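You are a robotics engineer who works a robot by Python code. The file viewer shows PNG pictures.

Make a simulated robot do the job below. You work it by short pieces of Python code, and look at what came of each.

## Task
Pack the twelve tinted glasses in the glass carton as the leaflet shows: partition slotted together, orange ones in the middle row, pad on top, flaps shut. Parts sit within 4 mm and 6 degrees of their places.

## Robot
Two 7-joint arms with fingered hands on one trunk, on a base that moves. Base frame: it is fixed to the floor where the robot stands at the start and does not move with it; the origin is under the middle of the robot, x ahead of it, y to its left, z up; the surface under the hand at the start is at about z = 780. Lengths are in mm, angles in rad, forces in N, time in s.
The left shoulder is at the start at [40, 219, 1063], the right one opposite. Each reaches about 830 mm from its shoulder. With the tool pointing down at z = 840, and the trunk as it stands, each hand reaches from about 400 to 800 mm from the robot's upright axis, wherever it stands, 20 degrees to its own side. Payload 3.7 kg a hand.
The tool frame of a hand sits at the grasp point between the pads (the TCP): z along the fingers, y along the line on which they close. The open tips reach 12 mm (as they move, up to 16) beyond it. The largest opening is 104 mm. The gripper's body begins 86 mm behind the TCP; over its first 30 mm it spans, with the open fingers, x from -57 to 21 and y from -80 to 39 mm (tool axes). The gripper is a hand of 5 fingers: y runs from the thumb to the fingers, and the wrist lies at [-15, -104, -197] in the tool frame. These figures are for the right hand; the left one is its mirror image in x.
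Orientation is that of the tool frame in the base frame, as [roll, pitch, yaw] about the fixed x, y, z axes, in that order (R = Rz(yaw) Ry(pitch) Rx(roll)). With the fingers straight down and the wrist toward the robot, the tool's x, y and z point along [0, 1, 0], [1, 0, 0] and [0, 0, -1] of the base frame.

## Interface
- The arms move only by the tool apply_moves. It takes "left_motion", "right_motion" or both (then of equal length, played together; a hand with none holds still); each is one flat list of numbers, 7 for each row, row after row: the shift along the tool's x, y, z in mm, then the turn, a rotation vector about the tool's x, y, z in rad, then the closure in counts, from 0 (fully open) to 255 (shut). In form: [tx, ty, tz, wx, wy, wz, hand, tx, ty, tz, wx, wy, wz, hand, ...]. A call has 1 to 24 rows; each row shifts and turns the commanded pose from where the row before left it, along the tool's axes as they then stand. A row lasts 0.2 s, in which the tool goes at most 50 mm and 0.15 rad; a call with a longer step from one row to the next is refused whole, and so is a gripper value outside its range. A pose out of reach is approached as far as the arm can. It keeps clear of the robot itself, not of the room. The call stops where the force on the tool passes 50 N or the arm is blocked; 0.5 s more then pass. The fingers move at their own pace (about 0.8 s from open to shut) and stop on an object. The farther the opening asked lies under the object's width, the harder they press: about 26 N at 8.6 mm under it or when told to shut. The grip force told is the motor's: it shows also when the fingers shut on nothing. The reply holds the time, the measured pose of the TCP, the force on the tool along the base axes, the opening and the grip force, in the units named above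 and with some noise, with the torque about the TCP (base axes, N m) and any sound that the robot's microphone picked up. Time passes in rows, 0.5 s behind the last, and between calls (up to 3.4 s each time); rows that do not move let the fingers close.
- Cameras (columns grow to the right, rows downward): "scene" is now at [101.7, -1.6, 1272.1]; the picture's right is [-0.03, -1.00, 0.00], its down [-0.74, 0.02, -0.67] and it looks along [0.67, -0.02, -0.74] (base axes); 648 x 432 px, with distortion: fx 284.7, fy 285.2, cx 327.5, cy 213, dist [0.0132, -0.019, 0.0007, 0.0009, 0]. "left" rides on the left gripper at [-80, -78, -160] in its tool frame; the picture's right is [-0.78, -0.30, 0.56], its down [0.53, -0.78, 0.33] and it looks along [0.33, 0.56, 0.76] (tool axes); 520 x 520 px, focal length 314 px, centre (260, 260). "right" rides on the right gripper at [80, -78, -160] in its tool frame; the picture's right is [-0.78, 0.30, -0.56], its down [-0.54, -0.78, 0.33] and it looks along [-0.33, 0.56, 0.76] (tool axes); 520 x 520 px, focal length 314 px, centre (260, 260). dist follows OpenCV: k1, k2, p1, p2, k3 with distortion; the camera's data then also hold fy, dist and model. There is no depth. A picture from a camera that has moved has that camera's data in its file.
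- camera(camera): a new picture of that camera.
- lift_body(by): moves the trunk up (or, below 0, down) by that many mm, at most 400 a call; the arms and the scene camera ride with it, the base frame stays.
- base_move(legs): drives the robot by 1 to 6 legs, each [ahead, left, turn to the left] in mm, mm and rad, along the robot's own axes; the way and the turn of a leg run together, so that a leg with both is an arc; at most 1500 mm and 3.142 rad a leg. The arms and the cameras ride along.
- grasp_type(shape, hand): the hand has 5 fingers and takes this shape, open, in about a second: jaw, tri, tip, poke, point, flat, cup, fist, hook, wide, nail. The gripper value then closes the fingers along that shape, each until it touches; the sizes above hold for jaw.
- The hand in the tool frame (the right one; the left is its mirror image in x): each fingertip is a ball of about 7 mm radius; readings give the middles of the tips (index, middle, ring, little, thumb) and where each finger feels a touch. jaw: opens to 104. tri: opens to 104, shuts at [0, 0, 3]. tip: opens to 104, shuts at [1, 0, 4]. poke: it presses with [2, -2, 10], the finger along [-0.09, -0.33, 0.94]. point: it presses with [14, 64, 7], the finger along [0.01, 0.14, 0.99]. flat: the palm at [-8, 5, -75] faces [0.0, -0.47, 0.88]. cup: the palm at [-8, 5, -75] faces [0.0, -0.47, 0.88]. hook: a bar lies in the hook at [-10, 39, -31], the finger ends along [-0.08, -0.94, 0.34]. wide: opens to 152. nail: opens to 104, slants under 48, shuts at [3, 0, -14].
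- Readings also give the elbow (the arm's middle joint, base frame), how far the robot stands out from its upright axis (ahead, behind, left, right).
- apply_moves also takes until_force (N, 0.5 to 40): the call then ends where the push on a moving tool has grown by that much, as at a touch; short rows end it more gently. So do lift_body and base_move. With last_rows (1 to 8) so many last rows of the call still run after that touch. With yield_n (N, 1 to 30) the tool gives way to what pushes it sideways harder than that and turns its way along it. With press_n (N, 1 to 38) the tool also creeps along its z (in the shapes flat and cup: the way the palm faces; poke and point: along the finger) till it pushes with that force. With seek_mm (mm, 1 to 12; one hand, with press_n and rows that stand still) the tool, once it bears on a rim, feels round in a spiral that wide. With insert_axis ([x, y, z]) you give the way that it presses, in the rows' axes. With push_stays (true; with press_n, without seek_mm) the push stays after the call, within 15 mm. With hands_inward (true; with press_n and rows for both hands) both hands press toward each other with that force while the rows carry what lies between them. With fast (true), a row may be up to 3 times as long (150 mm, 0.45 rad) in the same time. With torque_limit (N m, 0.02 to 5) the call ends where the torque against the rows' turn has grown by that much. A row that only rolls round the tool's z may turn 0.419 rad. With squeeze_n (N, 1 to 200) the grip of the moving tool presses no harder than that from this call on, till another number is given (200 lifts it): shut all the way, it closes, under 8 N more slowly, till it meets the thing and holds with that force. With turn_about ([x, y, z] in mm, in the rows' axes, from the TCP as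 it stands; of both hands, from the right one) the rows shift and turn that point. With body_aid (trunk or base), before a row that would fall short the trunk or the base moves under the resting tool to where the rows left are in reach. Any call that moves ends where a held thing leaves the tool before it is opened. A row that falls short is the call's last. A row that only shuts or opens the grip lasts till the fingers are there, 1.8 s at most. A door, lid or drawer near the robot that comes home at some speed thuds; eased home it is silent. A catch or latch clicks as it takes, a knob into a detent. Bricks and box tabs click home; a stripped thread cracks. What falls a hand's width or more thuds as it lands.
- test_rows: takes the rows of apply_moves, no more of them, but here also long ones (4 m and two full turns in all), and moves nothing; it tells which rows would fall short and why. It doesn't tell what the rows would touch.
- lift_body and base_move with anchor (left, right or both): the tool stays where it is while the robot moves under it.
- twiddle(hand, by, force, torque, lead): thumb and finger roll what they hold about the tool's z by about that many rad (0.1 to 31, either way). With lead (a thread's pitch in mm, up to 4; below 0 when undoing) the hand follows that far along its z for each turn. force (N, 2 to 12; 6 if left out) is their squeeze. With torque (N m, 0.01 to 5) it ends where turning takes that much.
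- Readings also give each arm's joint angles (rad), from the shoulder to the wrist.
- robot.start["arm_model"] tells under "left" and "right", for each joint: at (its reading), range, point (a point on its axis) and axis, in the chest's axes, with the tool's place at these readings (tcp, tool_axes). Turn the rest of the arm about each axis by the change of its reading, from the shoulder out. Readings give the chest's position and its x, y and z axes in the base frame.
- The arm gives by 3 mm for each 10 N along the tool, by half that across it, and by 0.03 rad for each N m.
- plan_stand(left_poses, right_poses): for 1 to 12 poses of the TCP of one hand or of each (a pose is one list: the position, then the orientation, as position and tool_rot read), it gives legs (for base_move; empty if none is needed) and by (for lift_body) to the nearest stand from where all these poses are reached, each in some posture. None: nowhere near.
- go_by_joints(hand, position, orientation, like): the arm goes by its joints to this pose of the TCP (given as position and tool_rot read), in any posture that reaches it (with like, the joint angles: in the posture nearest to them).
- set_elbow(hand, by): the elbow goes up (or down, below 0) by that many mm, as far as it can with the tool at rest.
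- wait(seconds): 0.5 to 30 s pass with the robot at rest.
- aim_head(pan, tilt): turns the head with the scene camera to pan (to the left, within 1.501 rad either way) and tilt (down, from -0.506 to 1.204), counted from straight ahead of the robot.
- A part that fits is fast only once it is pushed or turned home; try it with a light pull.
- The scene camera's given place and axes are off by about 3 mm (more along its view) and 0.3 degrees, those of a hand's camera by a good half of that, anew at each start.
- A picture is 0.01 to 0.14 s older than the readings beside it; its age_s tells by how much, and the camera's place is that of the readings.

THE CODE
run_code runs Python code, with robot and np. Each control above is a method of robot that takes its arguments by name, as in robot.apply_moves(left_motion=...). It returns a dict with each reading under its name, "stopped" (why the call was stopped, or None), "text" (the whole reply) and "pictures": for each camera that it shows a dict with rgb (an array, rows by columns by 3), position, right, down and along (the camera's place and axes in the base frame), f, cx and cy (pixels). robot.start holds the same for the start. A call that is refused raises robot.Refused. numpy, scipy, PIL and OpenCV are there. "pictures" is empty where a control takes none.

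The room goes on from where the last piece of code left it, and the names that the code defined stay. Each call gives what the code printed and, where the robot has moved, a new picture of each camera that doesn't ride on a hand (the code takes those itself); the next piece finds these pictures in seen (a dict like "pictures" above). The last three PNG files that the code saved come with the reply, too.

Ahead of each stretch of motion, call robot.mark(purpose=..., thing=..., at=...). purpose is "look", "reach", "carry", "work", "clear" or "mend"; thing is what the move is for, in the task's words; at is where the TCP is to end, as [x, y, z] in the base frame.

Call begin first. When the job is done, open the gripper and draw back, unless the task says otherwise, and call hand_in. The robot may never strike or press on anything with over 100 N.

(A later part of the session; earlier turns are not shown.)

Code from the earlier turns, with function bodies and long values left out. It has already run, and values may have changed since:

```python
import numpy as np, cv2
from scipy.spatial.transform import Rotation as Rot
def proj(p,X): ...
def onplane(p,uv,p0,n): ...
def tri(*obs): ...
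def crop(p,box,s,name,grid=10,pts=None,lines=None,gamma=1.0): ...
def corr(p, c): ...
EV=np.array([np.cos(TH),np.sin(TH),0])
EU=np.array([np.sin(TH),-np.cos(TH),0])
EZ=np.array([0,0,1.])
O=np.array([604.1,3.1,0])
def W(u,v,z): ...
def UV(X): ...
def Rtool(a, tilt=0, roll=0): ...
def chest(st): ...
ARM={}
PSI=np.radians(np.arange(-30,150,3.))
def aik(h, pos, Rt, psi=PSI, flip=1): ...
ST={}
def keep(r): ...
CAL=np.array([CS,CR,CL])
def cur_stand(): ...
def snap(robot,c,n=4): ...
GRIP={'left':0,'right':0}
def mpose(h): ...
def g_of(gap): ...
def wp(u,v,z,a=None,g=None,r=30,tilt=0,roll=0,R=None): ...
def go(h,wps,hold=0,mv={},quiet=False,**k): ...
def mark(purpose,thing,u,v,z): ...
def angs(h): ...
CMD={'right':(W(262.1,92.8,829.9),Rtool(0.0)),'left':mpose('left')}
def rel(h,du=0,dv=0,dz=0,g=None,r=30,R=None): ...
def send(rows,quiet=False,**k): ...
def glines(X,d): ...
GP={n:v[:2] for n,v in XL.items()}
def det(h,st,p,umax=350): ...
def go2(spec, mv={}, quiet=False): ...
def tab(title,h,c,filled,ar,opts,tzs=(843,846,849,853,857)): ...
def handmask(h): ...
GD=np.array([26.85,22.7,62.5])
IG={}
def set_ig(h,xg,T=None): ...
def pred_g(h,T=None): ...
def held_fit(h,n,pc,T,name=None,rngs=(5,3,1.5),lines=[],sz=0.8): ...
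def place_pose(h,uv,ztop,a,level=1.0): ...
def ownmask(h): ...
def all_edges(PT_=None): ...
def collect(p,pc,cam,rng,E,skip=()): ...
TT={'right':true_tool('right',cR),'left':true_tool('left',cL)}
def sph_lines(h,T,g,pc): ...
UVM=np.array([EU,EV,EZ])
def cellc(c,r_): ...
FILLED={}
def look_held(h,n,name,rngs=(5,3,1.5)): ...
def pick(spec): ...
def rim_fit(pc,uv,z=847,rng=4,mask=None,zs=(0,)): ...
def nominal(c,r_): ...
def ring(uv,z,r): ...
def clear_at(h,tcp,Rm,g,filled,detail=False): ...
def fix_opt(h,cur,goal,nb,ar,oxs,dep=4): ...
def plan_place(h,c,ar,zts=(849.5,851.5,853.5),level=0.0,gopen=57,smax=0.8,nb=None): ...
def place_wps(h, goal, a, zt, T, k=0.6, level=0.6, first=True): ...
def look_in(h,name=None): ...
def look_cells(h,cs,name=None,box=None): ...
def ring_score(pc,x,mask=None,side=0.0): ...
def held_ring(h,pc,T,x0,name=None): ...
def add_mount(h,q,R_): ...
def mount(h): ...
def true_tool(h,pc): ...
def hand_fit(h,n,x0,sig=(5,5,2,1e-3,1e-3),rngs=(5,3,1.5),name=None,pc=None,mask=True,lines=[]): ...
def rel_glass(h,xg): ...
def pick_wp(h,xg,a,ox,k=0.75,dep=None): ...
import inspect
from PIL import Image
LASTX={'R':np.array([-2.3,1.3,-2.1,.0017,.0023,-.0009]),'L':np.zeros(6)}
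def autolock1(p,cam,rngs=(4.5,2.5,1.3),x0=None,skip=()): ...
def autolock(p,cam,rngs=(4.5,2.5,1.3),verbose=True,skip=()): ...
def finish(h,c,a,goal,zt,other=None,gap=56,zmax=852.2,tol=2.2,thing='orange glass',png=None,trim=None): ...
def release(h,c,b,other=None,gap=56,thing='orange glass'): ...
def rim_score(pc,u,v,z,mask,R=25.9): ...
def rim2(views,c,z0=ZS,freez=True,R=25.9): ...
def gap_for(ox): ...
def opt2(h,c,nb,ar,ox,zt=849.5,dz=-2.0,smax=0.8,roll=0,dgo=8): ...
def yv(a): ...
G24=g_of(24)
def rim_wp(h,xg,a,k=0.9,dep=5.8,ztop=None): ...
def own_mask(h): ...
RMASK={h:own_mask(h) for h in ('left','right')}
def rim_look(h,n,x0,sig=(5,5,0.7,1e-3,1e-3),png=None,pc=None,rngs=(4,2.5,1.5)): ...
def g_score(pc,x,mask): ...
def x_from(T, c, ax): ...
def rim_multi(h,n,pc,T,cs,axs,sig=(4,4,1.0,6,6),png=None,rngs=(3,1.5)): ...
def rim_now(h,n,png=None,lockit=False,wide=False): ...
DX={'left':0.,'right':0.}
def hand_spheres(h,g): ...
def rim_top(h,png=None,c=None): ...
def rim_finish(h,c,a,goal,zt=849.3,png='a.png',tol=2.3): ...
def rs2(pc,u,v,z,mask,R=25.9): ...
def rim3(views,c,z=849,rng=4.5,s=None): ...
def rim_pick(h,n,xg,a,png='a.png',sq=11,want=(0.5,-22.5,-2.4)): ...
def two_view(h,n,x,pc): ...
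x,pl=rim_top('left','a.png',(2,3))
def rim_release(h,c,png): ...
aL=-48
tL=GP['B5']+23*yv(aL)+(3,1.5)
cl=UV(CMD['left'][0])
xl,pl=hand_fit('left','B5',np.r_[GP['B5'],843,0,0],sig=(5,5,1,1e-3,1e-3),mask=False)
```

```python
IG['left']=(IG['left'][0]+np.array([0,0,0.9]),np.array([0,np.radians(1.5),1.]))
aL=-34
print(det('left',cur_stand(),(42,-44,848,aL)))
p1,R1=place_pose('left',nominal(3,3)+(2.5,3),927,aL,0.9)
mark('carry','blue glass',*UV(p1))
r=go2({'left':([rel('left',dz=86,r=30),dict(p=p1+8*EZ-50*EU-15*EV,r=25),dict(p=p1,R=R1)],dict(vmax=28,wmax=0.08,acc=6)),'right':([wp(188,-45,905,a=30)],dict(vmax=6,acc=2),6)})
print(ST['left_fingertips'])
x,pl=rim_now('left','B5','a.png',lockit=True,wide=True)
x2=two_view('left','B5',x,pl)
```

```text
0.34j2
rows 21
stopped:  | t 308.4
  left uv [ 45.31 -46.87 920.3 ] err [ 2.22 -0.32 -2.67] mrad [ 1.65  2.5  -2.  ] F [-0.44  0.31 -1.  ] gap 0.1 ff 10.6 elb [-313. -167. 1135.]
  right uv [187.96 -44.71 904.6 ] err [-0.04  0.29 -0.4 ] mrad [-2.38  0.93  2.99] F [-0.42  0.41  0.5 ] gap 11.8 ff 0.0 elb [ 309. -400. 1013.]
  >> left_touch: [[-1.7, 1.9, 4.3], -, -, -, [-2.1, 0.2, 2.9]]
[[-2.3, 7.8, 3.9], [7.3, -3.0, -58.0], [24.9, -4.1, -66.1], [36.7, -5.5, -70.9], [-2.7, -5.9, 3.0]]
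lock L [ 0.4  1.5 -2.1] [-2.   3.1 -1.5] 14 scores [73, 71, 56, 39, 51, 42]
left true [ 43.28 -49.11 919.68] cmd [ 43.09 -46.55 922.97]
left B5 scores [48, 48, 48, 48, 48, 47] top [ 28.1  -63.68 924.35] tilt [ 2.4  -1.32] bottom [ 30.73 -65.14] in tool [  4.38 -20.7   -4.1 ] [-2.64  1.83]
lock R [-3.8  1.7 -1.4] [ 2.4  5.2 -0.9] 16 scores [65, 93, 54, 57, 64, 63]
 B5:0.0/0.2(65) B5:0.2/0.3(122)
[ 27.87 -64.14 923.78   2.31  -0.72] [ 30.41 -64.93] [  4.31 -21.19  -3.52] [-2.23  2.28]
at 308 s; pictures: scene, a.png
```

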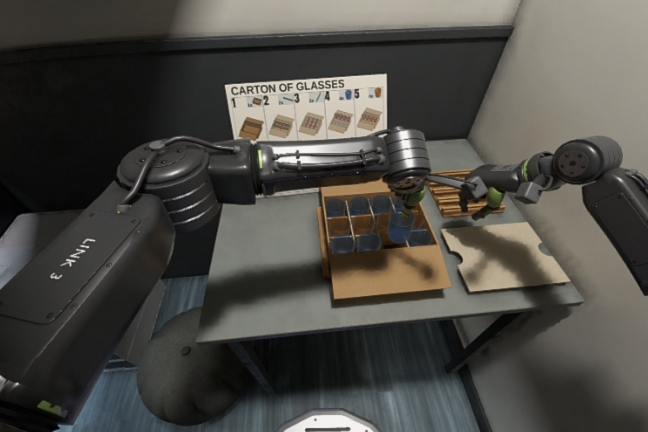

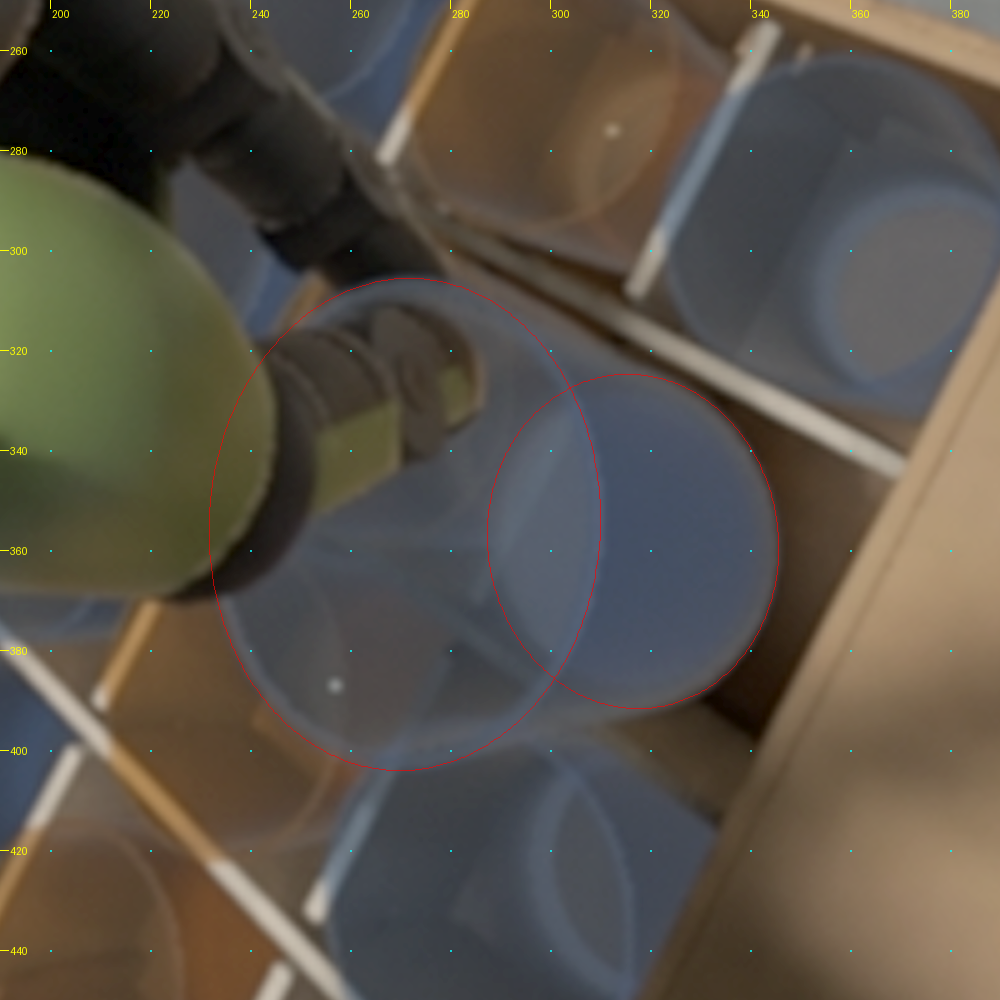

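```python
DX['left']=-2.0
o=plan_place('left',(3,3),range(-52,-22,3),zts=(850,851.5),level=1.0,gopen=10,smax=0.5)
aL=o[851.5][1]; goal=nominal(3,3)+(0.3,0.7)
w=place_wps('left',goal,aL,861,TT['left'],k=0.9,level=1.0)
mark('carry','blue glass',*UV(w[-1]['p']))
r=go('left',w,mv=dict(until_force=2.5),vmax=5,acc=3,vend=3,wmax=0.04)
print(ST['left_fingertips'])
x,pl=rim_top('left','a.png',(3,3))
pr=autolock(snap(robot,'right',3),'R',verbose=False); print(rim_fit(pr,x[:2],z=x[2],rng=3,mask=RMASK['right'])[0],nominal(3,3))
```

```text
left (3, 3) 850 2.4 -34 (-0.5, 0) {'wall': [39.9, 15.8], 'part': [3.2, 10.7], 'nb': [3.4, 13.9]} {'wall': [41.5, 13.5], 'part': [1.0, 13.3], 'nb': [1.9, 16.2]}
left (3, 3) 851.5 3.6 -34 (-0.5, 0) {'wall': [39.9, 16.7], 'part': [4.2, 11.4], 'nb': [4.5, 13.9]} {'wall': [42.1, 13.9], 'part': [2.2, 13.9], 'nb': [3.1, 16.2]}
stopped:  | t 311.6
  left uv [ 41.17 -44.85 856.7 ] err [ 0.36  0.51 -2.74] mrad [-3.03  1.72  2.16] F [ 0.71 -0.48  0.4 ] gap 0.1 ff 10.5 elb [-309. -178. 1093.]
  >> left_touch: [[-2.9, 3.0, 4.4], -, -, -, [-2.7, 0.5, 2.5]]
[[-3.1, 6.7, 4.0], [7.3, -3.0, -58.0], [24.9, -4.1, -66.1], [36.7, -5.5, -70.9], [-2.7, -5.9, 3.0]]
lock L [ 3.4  2.7 -1.7] [ 1.9 -4.3 -3.7] 15 scores [51, 67, 31, 31, 51, 46]
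left true [ 39.96 -48.52 856.25] cmd [ 40.81 -45.36 859.44] pred [ 24.87 -63.78 860.69   0.02   0.3 ] rim [  0.7   28.12 -66.03 860.69] [ 2.64 -2.54]
lock R [-4.   1.8 -1. ] [ 2.8  6.5 -1. ] 14 scores [68, 84, 50, 58, 68, 62]
(np.float64(0.613), np.float64(27.870936260938972), np.float64(-65.77948359762243), np.float64(860.6886402666605)) [ 25.48 -63.49]
at 312 s; pictures: scene, a.png
```

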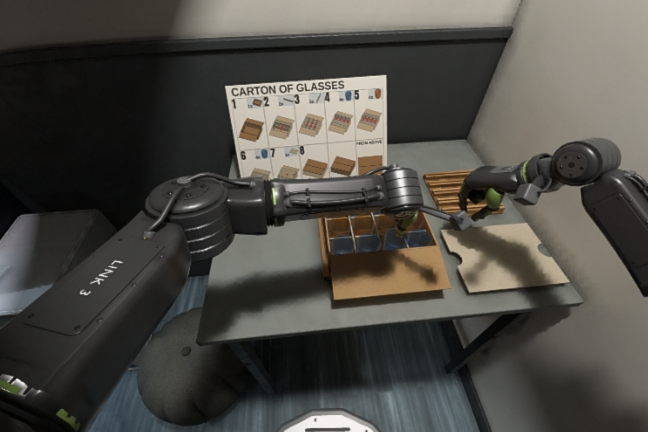

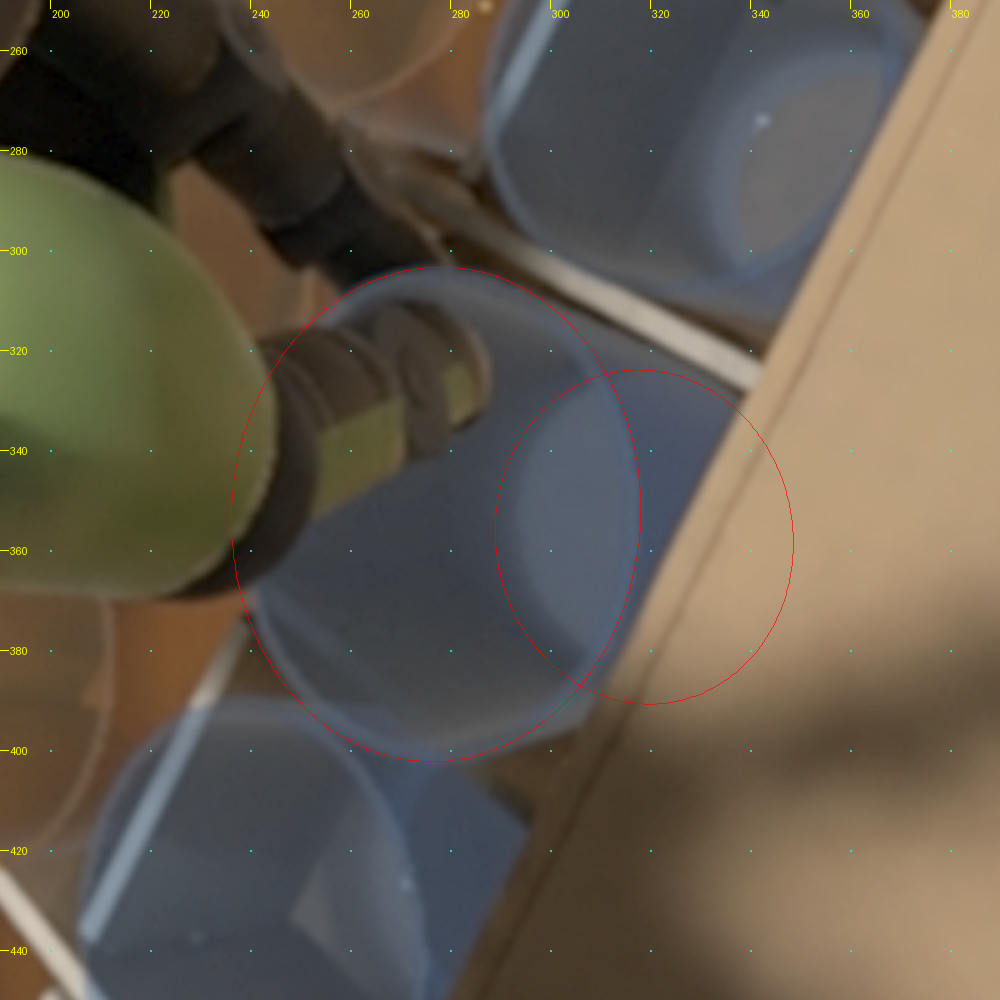

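```python
print(pred_g('left',TT['left']),IG['left'])
DX['left']=-2.5
o=plan_place('left',(3,3),range(-52,-22,3),zts=(850.5,),level=1.0,gopen=10,smax=0.5)
aL=o[850.5][1]
rim_finish('left',(3,3),aL,nominal(3,3)+(-0.2,0.6),zt=850.3,tol=2.3)
```

```text
[ 28.12 -66.03 860.69  -1.46   1.33] (array([  0.36, -21.28,  -3.69]), array([-0.01,  0.04,  1.  ]))
left (3, 3) 850.5 3.0 -40 (-0.5, 0) {'wall': [39.8, 18.4], 'part': [3.9, 12.6], 'nb': [4.1, 15.5]} {'wall': [41.0, 15.9], 'part': [1.6, 15.6], 'nb': [2.5, 18.5]}
stopped:  | t 313.4
  left uv [ 39.67 -42.54 847.  ] err [-0.28  1.23 -1.95] mrad [3.39 4.71 4.  ] F [-0.56  0.24 -0.5 ] gap 0.1 ff 10.9 elb [-318. -177. 1088.]
  >> left_touch: [[-3.5, 1.9, 4.6], -, -, -, [-2.0, 0.6, 3.3]]
lock L [ 2.3  2.4 -0.7] [ 0.3 -2.5 -0.8] 13 scores [48, 65, 31, 29, 47, 40]
left true [ 38.37 -45.27 845.67] cmd [ 39.95 -43.77 848.95] pred [ 24.62 -61.3  850.17  -0.21   0.35] rim [  0.63  24.87 -61.3  850.17] [-0.62  2.19]
bottom off [-0.97  2.57] False
at 313 s; pictures: scene, a.png
```

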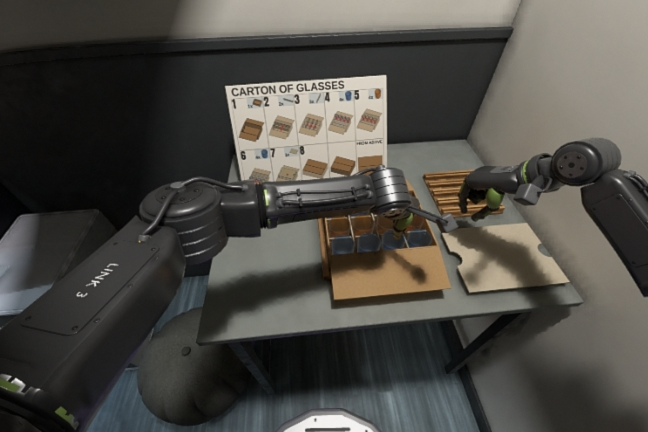

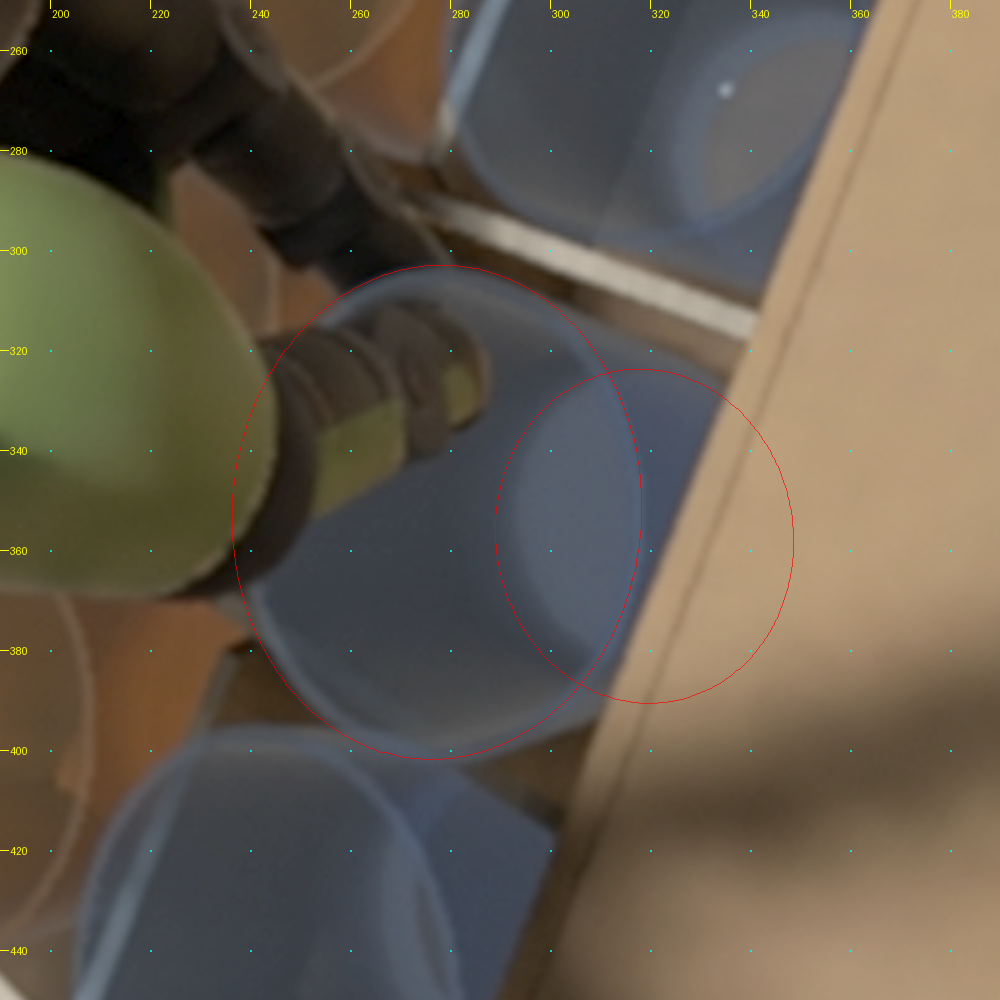

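```python
d=CMD['left'][1].T@(-0.2*EU-2.4*EV-0.4*EZ)
mark('clear','blue glass',*UV(CMD['left'][0]))
r=send({'left':[*map(float,d),0,0,0,255., 0,0,0,0,0,0,255., 0,0,0,0,0,0,g_of(10)]})
pl=autolock(snap(robot,'left',4),'L',verbose=False); TT['left']=true_tool('left',pl); pr=autolock(snap(robot,'right',4),'R',verbose=False)
for c in [(3,3),(2,3),(4,3),(3,2),(4,2)]: print(c,rim3([(pl,RMASK['left'])],c,z=848.5,rng=3),rim3([(pr,RMASK['right'])],c,z=848.5,rng=3))
b=rim3([(pr,RMASK['right'])],(3,3),z=848.5,rng=3)
crop(pl,(190,250,390,450),5,'a.png',lines=[ring(nominal(3,3)+b[:2],848.5,26.85)],gamma=0.7,grid=20)
crop(pr,(0,0,300,300),3.4,'b.png',lines=[ring(nominal(c,3),848.5,26.85) for c in (1,2,3,4)],gamma=0.7,grid=20)
```

```text
stopped:  | t 315.0
  left uv [ 40.47 -45.2  846.2 ] err [ 0.72  0.97 -2.35] mrad [3.39 4.71 4.  ] F [0.82 0.42 0.8 ] gap 8.3 ff 0.0 elb [-318. -177. 1088.]
  >> left_mean force: [-0.14, -0.08, -0.19] | right_mean force: [-0.27, -0.08, 0.3]
lock L [ 2.2  1.1 -2.4] [-1.7 -2.5 -2.3] 13 scores [47, 62, 32, 37, 47, 48]
lock R [-4.3  2.1 -1. ] [ 3.8  6.8 -0.7] 15 scores [64, 76, 50, 41, 65, 75]
(3, 3) [2.75 0.5  0.2 ] [ 1.5 -1.   0.5]
(2, 3) [3.   0.25 0.52] [ 2.5  -0.5   0.39]
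(4, 3) [-3.25 -3.5   0.35] [ 3.5  -2.5   0.45]
(3, 2) [3.75 3.75 0.  ] [-0.5  -1.75  0.2 ]
(4, 2) [ 0.25 -1.5   0.36] [ 0.5 -1.5  0.4]
at 315 s; pictures: scene, a.png, b.png
```

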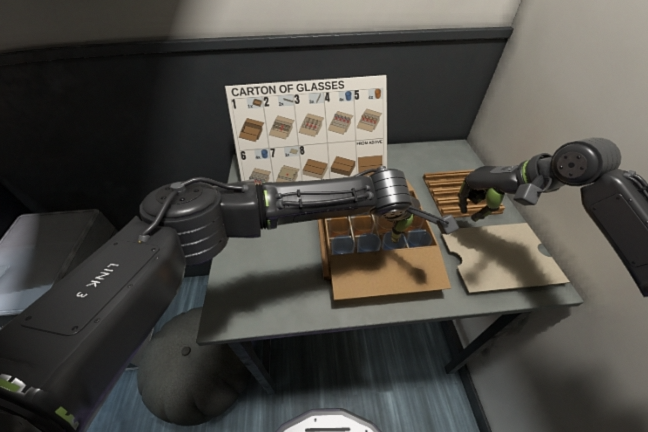

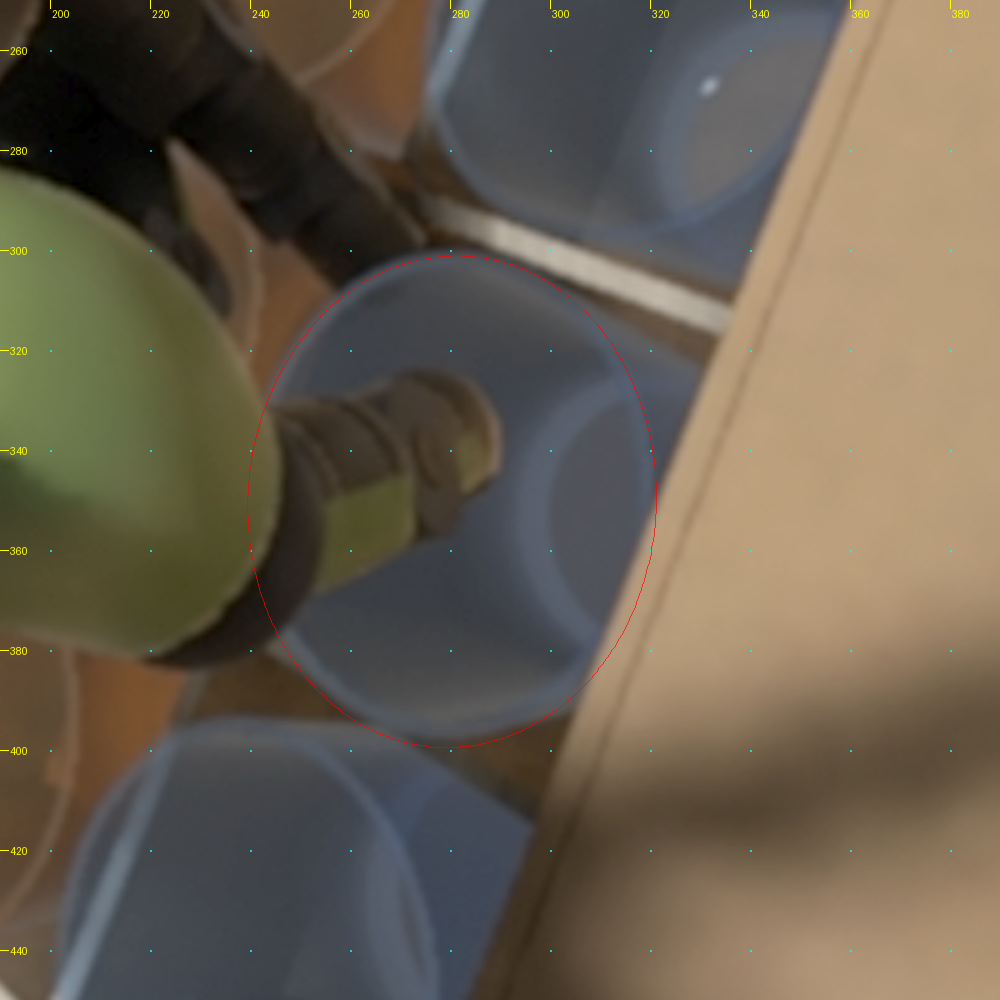

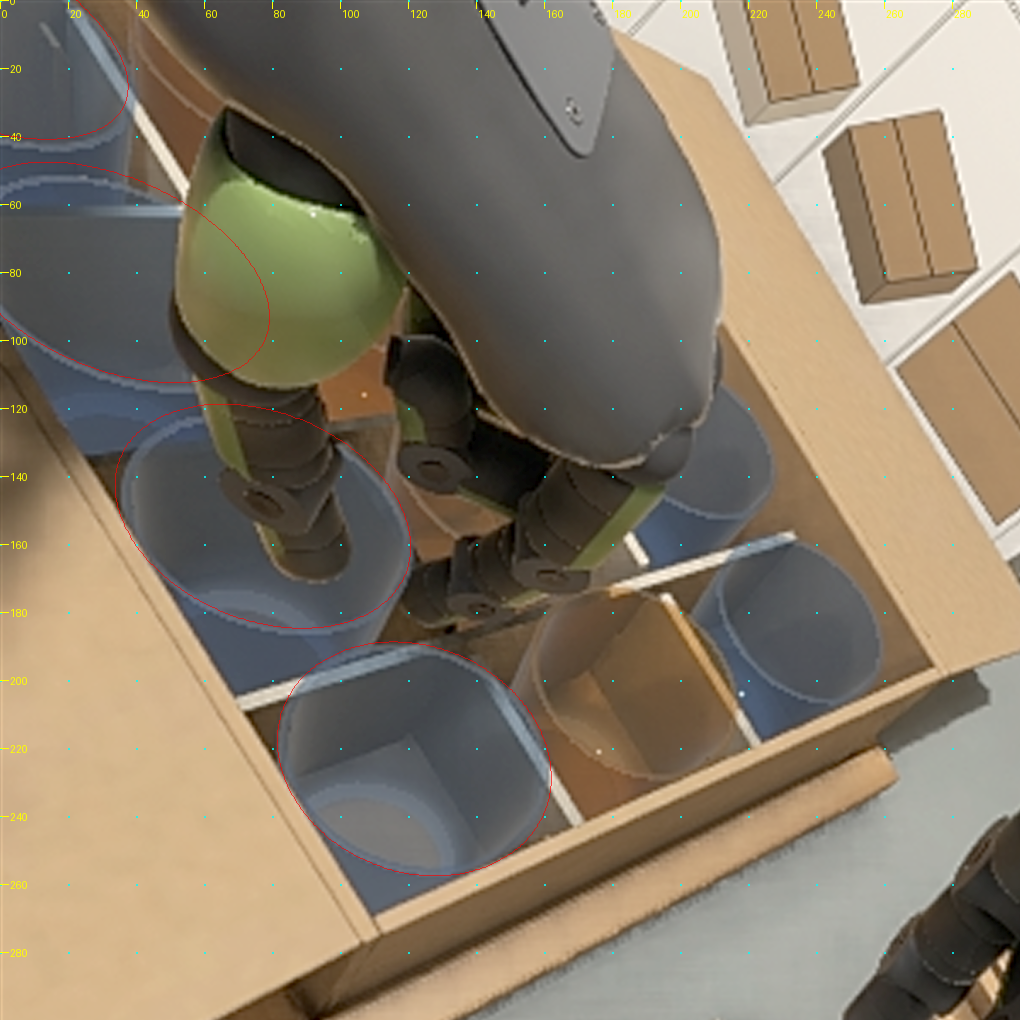

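```python
FILLED[(3,3)]=nominal(3,3)+(2,-0.5)
print(np.degrees(PSI)[[0,1,-1]]); print({h:ARM[h]['rg'] for h in ARM})
print(ST['right_joint angles'],ST['left_joint angles'],ST['stands out'])
```

```text
[-30. -27. 147.]
{'left': array([[-1.15,  2.97],
       [-0.4 ,  2.57],
       [-2.57,  2.57],
       [ 0.03,  2.51],
       [-2.86,  2.86],
       [-2.01,  2.01],
       [-3.  ,  3.  ]]), 'right': array([[-1.15,  2.97],
       [-0.4 ,  2.57],
       [-2.57,  2.57],
       [ 0.03,  2.51],
       [-2.86,  2.86],
       [-2.01,  2.01],
       [-3.  ,  3.  ]])}
[0.621, 0.937, -0.408, 1.691, 1.234, -1.279, -0.246] [1.325, -0.075, -1.625, 1.246, 0.883, -1.033, 0.869] [570.0, 343.0, 274.0, 548.0]
at 315 s; pictures: none, as the robot has not moved
```

```python
def Rlean(a,lean):
    # hand turned by a, then leaned toward -u (left) by lean degrees
    return Rot.from_rotvec(-np.radians(lean)*EV).as_matrix()@Rtool(a)
print(UVM@Rlean(0,20)[:,2])
def scanR(h,st,p,R_,umax=345,zmin=880,pr=(-30,150),full=False):
    c,Rch=chest(st); r=aik(h,Rch.T@(W(*p)-c),Rch.T@R_,PSI,-1 if h=='right' else 1)
    if r is None: return -1 if not full else None
    q,el=r; el=el@Rch.T+c-O; el=np.c_[el@EU,el@EV,el[:,2]]; rg=ARM[h]['rg']; m=np.minimum(q-rg[:,0],rg[:,1]-q); mm=m.min(1)
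    ok=(el[:,0]<umax)&((el[:,2]>zmin+40)|((el[:,1]<-300)&(el[:,2]>700))); mm=np.where(ok,mm,-1)
    if full: return q,el,m,mm
    return mm.max()
PR=[(384,-94,803),(384,-94,872),(98,-4,856)]; PL=[(180,-94,803),(180,-94,872),(-106,-4,856)]
res=[]
for u in (-200,-150,-100,-50,0,40):
  for v in (-450,-500,-550,-600,-650):
    for hd in (-40,-30,-20,-10,0):
      for dz in (0,90,160):
        st=(u,v,hd,dz)
        bl=max((min(scanR('left',st,p,Rlean(a,0)) for p in PL),a) for a in (-30,-50,-70))
        if bl[0]<0.2: continue
        br=max((min(scanR('right',st,p,Rlean(a,l)) for p in PR),a,l) for a,l in ((0,20),(-20,15),(-40,10),(-60,5),(20,28)))
        res.append((round(min(bl[0],br[0]),2),st,np.round(bl,2),np.round(br,2)))
res.sort(key=lambda a:-a[0])
for r_ in res[:30]: print(r_)
```

```text
[ 0.34 -0.   -0.94]
(np.float64(0.54), (-150, -500, -30, 160), array([  0.56, -70.  ]), array([ 0.54,  0.  , 20.  ]))
(np.float64(0.54), (-100, -500, -20, 90), array([  0.54, -70.  ]), array([ 0.59,  0.  , 20.  ]))
(np.float64(0.54), (-100, -550, -20, 90), array([  0.54, -70.  ]), array([ 0.57,  0.  , 20.  ]))
(np.float64(0.52), (-50, -500, -20, 160), array([  0.67, -70.  ]), array([ 0.52,  0.  , 20.  ]))
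(np.float64(0.51), (-150, -500, -30, 90), array([  0.51, -70.  ]), array([ 0.56,  0.  , 20.  ]))
(np.float64(0.51), (0, -550, -10, 160), array([  0.58, -70.  ]), array([ 0.51,  0.  , 20.  ]))
(np.float64(0.5), (-100, -450, -20, 160), array([  0.5, -70. ]), array([ 0.66, 20.  , 28.  ]))
(np.float64(0.5), (-100, -500, -20, 160), array([  0.5, -70. ]), array([ 0.65,  0.  , 20.  ]))
(np.float64(0.49), (-100, -550, -20, 160), array([  0.49, -70.  ]), array([ 0.53,  0.  , 20.  ]))
(np.float64(0.48), (-200, -550, -30, 0), array([  0.48, -70.  ]), array([ 0.54,  0.  , 20.  ]))
(np.float64(0.48), (-50, -450, -20, 160), array([  0.48, -70.  ]), array([ 0.56, 20.  , 28.  ]))
(np.float64(0.48), (0, -500, -10, 160), array([  0.62, -70.  ]), array([ 0.48, 20.  , 28.  ]))
(np.float64(0.48), (40, -550, 0, 160), array([  0.48, -70.  ]), array([  0.49, -20.  ,  15.  ]))
(np.float64(0.47), (-200, -500, -30, 0), array([  0.47, -70.  ]), array([ 0.68,  0.  , 20.  ]))
(np.float64(0.46), (-100, -600, -20, 0), array([  0.54, -70.  ]), array([ 0.46,  0.  , 20.  ]))
(np.float64(0.46), (-50, -500, -10, 160), array([  0.46, -70.  ]), array([ 0.58, 20.  , 28.  ]))
(np.float64(0.46), (0, -450, -20, 160), array([  0.48, -70.  ]), array([ 0.46, 20.  , 28.  ]))
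(np.float64(0.45), (-150, -500, -30, 0), array([  0.45, -70.  ]), array([ 0.58,  0.  , 20.  ]))
(np.float64(0.45), (-150, -550, -30, 0), array([  0.65, -70.  ]), array([ 0.45,  0.  , 20.  ]))
(np.float64(0.45), (-100, -500, -30, 90), array([  0.46, -70.  ]), array([ 0.45,  0.  , 20.  ]))
(np.float64(0.45), (-50, -550, -10, 90), array([  0.46, -70.  ]), array([ 0.45,  0.  , 20.  ]))
(np.float64(0.44), (-200, -500, -30, 90), array([  0.44, -70.  ]), array([ 0.66,  0.  , 20.  ]))
(np.float64(0.44), (-150, -450, -30, 160), array([  0.44, -70.  ]), array([ 0.65,  0.  , 20.  ]))
(np.float64(0.44), (-100, -600, -20, 90), array([  0.5, -70. ]), array([ 0.44,  0.  , 20.  ]))
(np.float64(0.44), (-50, -500, -20, 90), array([  0.57, -70.  ]), array([ 0.44,  0.  , 20.  ]))
(np.float64(0.44), (-50, -550, -20, 90), array([  0.7, -70. ]), array([ 0.44,  0.  , 20.  ]))
(np.float64(0.44), (0, -600, -10, 90), array([  0.58, -70.  ]), array([ 0.44,  0.  , 20.  ]))
(np.float64(0.44), (40, -500, -10, 160), array([  0.74, -70.  ]), array([ 0.44,  0.  , 20.  ]))
(np.float64(0.43), (-200, -550, -30, 90), array([  0.43, -70.  ]), array([ 0.52,  0.  , 20.  ]))
(np.float64(0.43), (-150, -550, -30, 90), array([  0.62, -70.  ]), array([ 0.43,  0.  , 20.  ]))
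at 315 s; pictures: none, as the robot has not moved
```

```python
cl=UV(CMD['left'][0])
mark('clear','blue glass',cl[0]-25,cl[1]-10,925)
r=go('left',[rel('left',dz=28,r=8),wp(cl[0]-25,cl[1]-10,925,a=-48)],vmax=22,wmax=0.06,acc=7)
pl=autolock(snap(robot,'left',5),'L',verbose=False); pr=autolock(snap(robot,'right',5),'R',verbose=False); PL_full,PR_full=pl,pr
L=[ring(nominal(c,r_),848.5,26.85) for c in (1,2,3,4) for r_ in (1,2,3)]
crop(pl,(150,60,520,520),2.6,'a.png',lines=L,gamma=0.7,grid=40)
crop(pr,(0,0,300,300),3.4,'b.png',lines=L,gamma=0.7,grid=40)
mark('reach','pad',*UV(CMD['right'][0]))
for h in ('right','left'):
    r=keep(robot.grasp_type(shape='poke',hand=h)); GRIP[h]=0
    print(r['stopped'],ST[h+'_fingertips'],UV(mpose(h)[0])-UV(CMD[h][0]),ST[h+'_finger_gap'])
```

```text
stopped:  | t 316.8
  left uv [ 16.36 -55.24 923.8 ] err [ 1.61  0.92 -1.2 ] mrad [5.51 2.85 7.34] F [ 0.19 -0.05 -0.4 ] gap 8.2 ff 0.0 elb [-362. -163. 1120.]
lock L [ 2.2  0.5 -1.6] [-2.8  1.7 -0. ] 17 scores [94, 94, 64, 94, 56, 64]
lock R [-3.7  1.5 -1.6] [ 1.9  5.2 -1.9] 16 scores [76, 111, 62, 94, 77, 88]
None [[0.8, 4.7, 4.9], [-8.4, -3.7, -41.3], [-24.9, -7.3, -51.0], [-39.0, -8.5, -54.4], [10.1, -0.4, -39.4]] [ 0.03  0.17 -0.3 ] 0.1
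None [[-1.8, 3.8, 4.6], [9.8, -3.7, -41.7], [24.9, -7.5, -50.7], [39.2, -9.5, -55.4], [-11.4, 0.8, -39.2]] [ 1.46  0.75 -1.4 ] 0.0
at 320 s; pictures: scene, a.png, b.png
```

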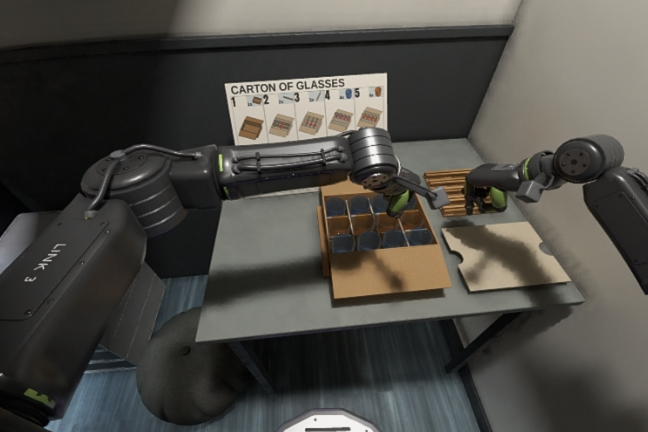

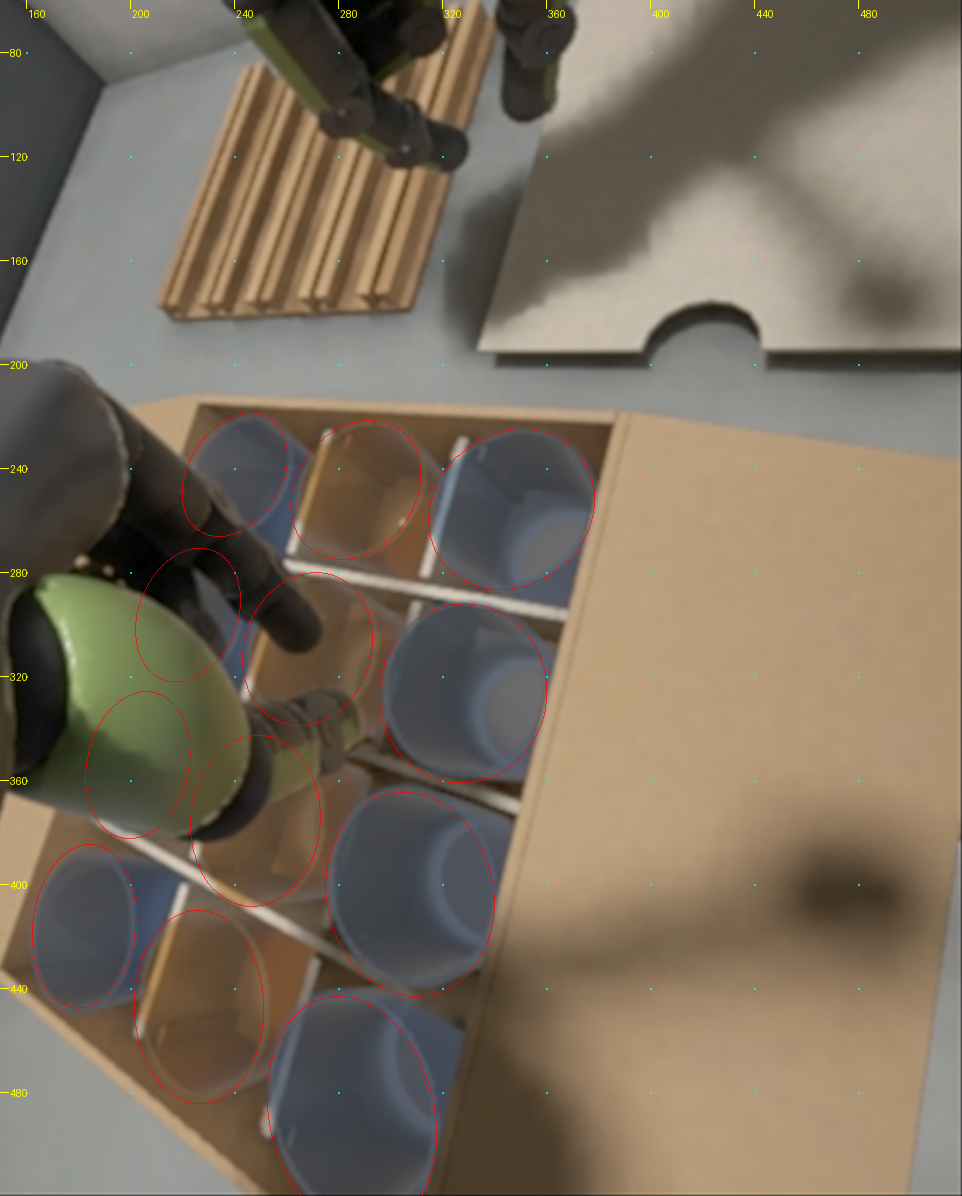

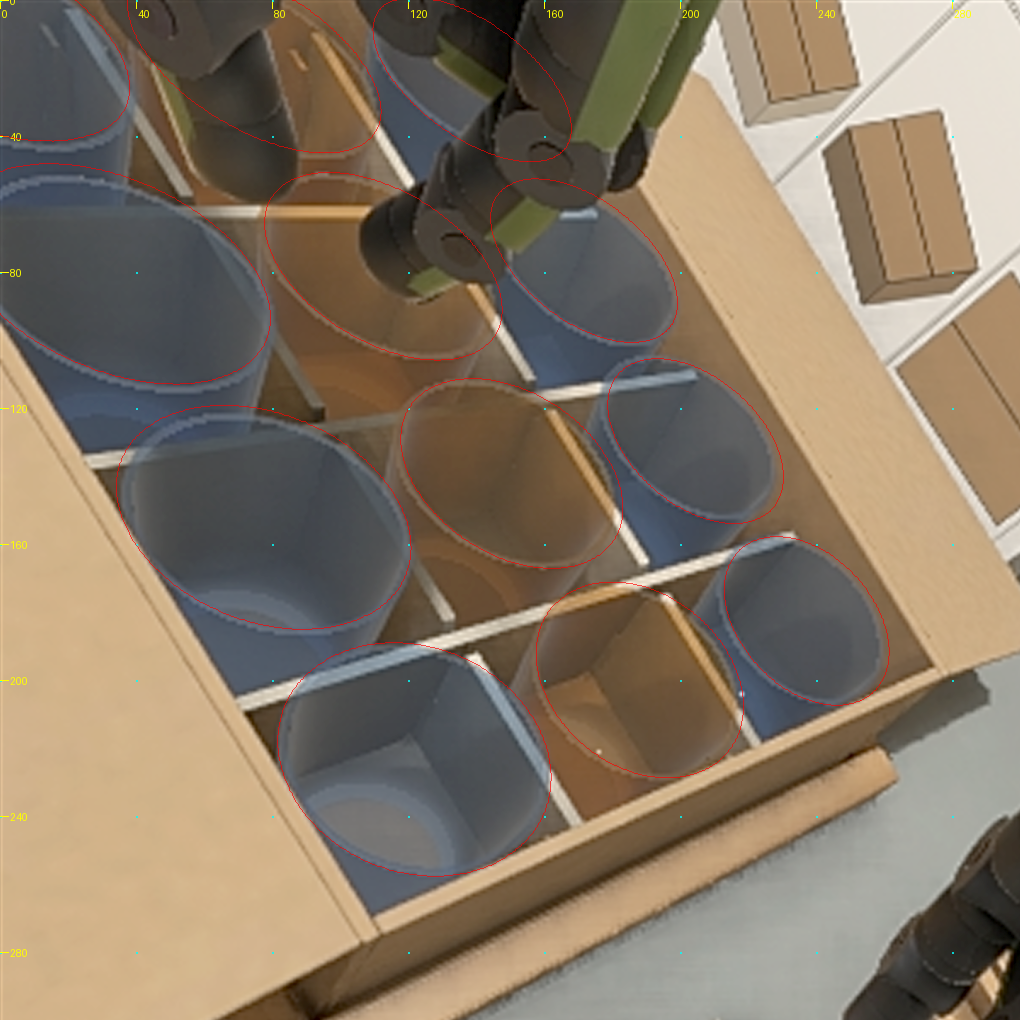

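```python
a=snap(robot,'left',3); b=snap(robot,'right',3); s=snap(robot,'scene',4)
g=lambda im: (255*(im/255.)**0.65).astype(np.uint8)
Image.fromarray(g(a['rgb'])).resize((1040,1040),Image.BICUBIC).save('a.png')
Image.fromarray(g(b['rgb'])).resize((1040,1040),Image.BICUBIC).save('b.png')
Image.fromarray(g(s['rgb'][110:260,340:600])).resize((1300,750),Image.BICUBIC).save('c.png')
print({h:(UV(mpose(h)[0]),angs(h)) for h in CMD})
```

```text
{'right': (array([187.83, -44.79, 904.6 ]), array([30.17,  0.09,  0.11])), 'left': (array([ 16.21, -55.42, 923.6 ]), array([-47.58,  -0.09,   0.34]))}
at 320 s; pictures: a.png, b.png, c.png
```

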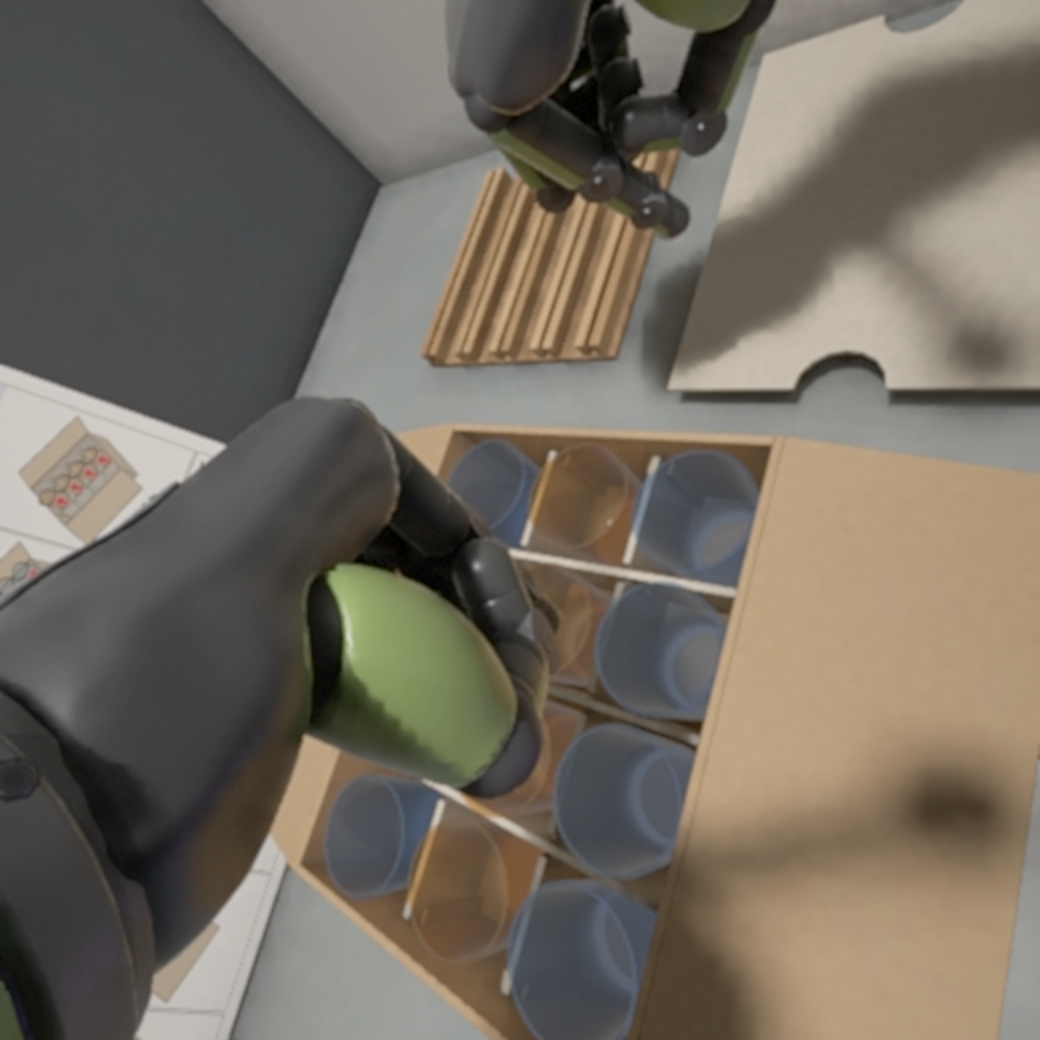

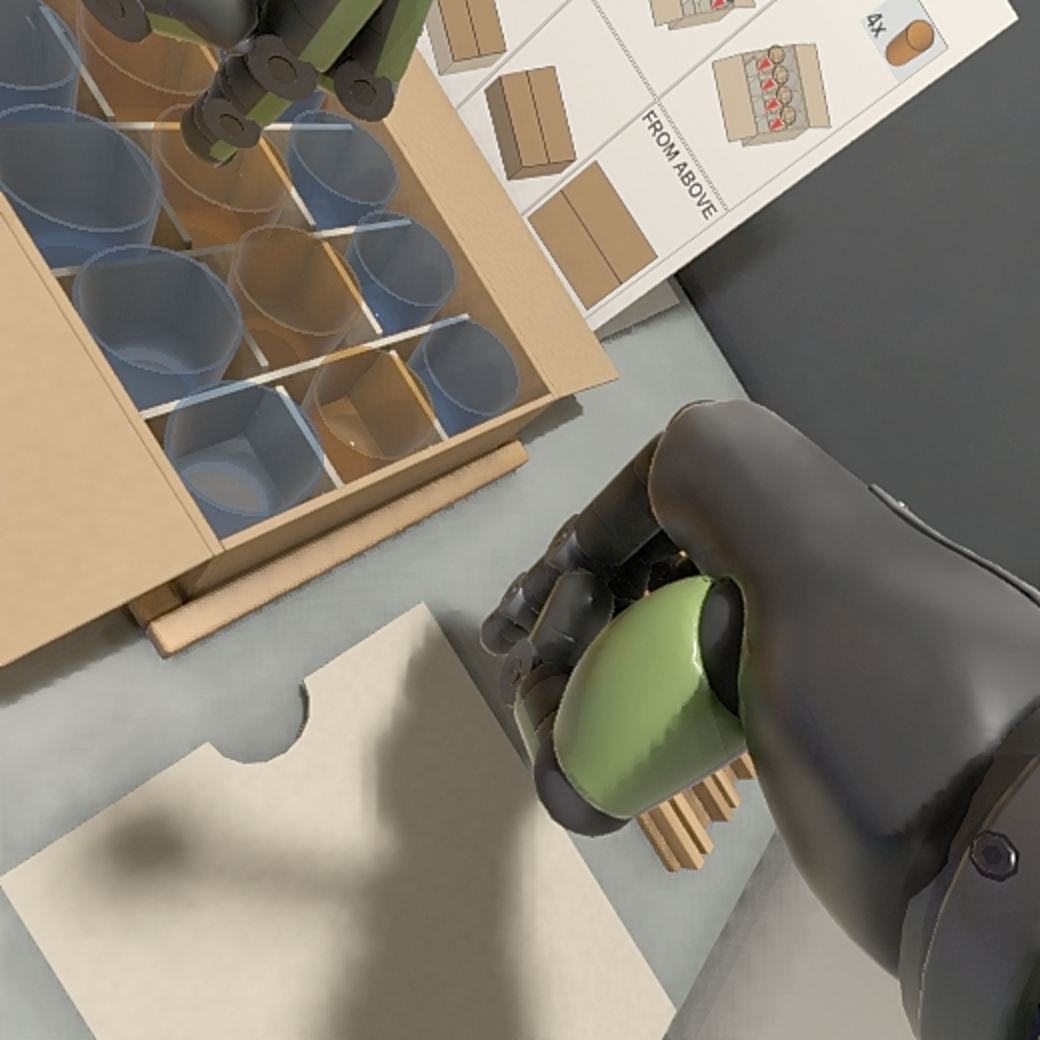

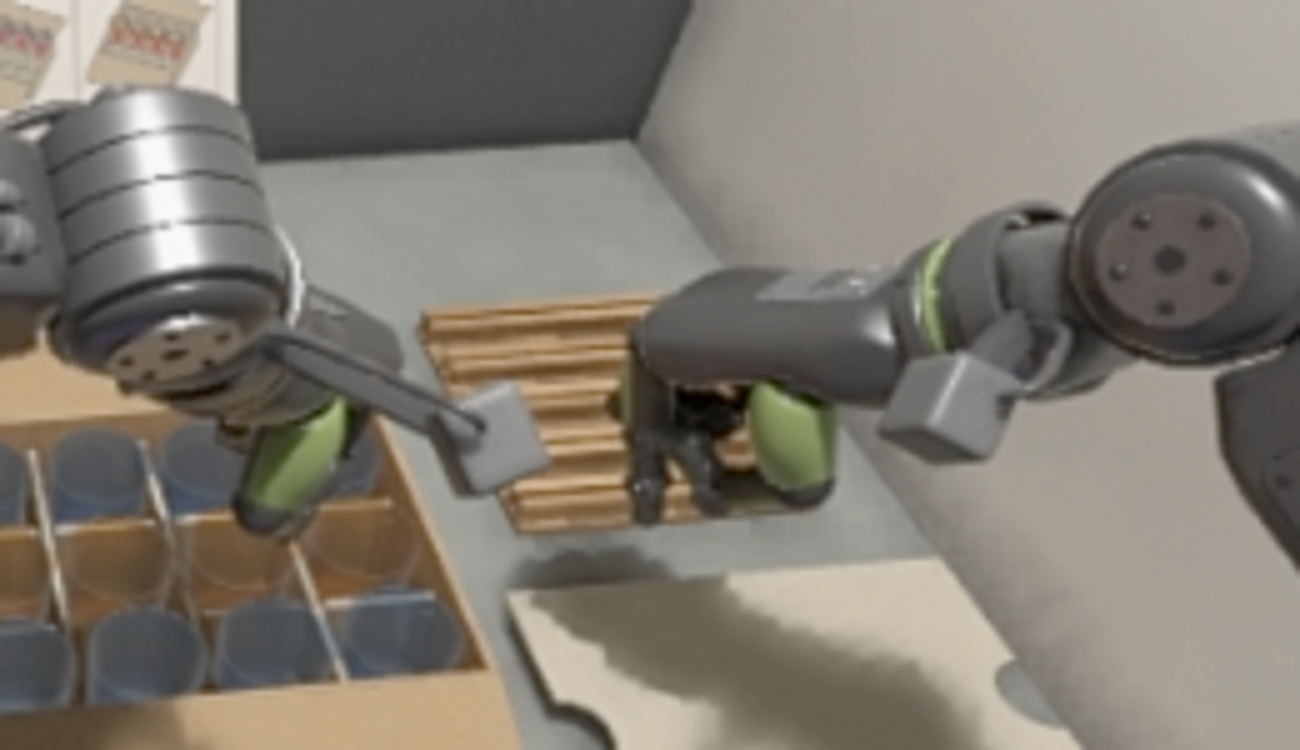

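```python
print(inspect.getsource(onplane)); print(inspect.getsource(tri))
al=corr(a,CAL[2]+LASTX['L']); br=corr(b,CAL[1]+LASTX['R']); TL=true_tool('left',al); TR=true_tool('right',br)
def in_tool(pc,T,px,x):
    d=np.array(pc['along'])+np.array(pc['right'])*(px[0]-pc['cx'])/pc['f']+np.array(pc['down'])*(px[1]-pc['cy'])/pc['f']
    o=T[1].T@(pc['position']-T[0]); d=T[1].T@d; t=(x-o[0])/d[0]; return o+t*d
for n,px,x in [('tip',(670,216),1),('DIP',(652,210),10),('PIP',(600,180),13),('MCP',(485,112),10),('midPIP',(553,197),-3),('thIP',(704,132),20),('thtip',(630,125),10)]:
    print('R',n,in_tool(al,TR,np.array(px)/2-0.25,x))
for n,px,x in [('tip',(205,137),-1),('DIP',(230,126),-10),('PIP',(283,70),-13),('midPIP',(363,90),3)]:
    print('L',n,in_tool(br,TL,np.array(px)/2-0.25,x))
```

```text
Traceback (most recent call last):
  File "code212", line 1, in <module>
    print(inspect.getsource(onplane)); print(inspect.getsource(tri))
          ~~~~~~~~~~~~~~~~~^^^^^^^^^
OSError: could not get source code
at 320 s; pictures: none, as the robot has not moved
```

```python
al=corr(a,CAL[2]+LASTX['L']); br=corr(b,CAL[1]+LASTX['R']); TL=true_tool('left',al); TR=true_tool('right',br)
def in_tool(pc,T,px,x):
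    d=np.array(pc['along'])+np.array(pc['right'])*(px[0]-pc['cx'])/pc['f']+np.array(pc['down'])*(px[1]-pc['cy'])/pc['f']
    o=T[1].T@(pc['position']-T[0]); d=T[1].T@d; t=(x-o[0])/d[0]; return o+t*d
for n,px,x in [('tip',(670,216),1),('DIP',(652,210),10),('PIP',(600,180),13),('MCP',(485,112),10),('midPIP',(553,197),-3),('thIP',(704,132),20),('thtip',(630,125),10)]:
    print('R',n,in_tool(al,TR,np.array(px)/2-0.25,x))
for n,px,x in [('tip',(205,137),-1),('DIP',(230,126),-10),('PIP',(283,70),-13),('midPIP',(363,90),3)]:
    print('L',n,in_tool(br,TL,np.array(px)/2-0.25,x))
print(proj(al,[TR[0]+TR[1]@np.array([0.8,4.7,4.9])])*2, proj(br,[TL[0]+TL[1]@np.array([-1.8,3.8,4.6])])*2)
Image.fromarray(g(a['rgb'][0:140,215:400])).resize((1295,980),Image.BICUBIC).save('a.png')
Image.fromarray(g(b['rgb'][0:100,70:230])).resize((1280,800),Image.BICUBIC).save('b.png')
```

```text
R tip [ 1.   -0.58 -0.12]
R DIP [ 10.     3.02 -14.6 ]
R PIP [ 13.    12.32 -39.47]
R MCP [ 10.    30.57 -79.85]
R midPIP [ -3.    31.97 -33.49]
R thIP [ 20.   -22.21 -37.53]
R thtip [ 10.    -3.67 -47.78]
L tip [-1.    3.82  5.94]
L DIP [-10.    10.52  -9.57]
L PIP [-13.    18.62 -34.33]
L midPIP [  3.    35.66 -31.77]
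[[661.82 231.63]] [[204.25 134.3 ]]
at 320 s; pictures: a.png, b.png
```

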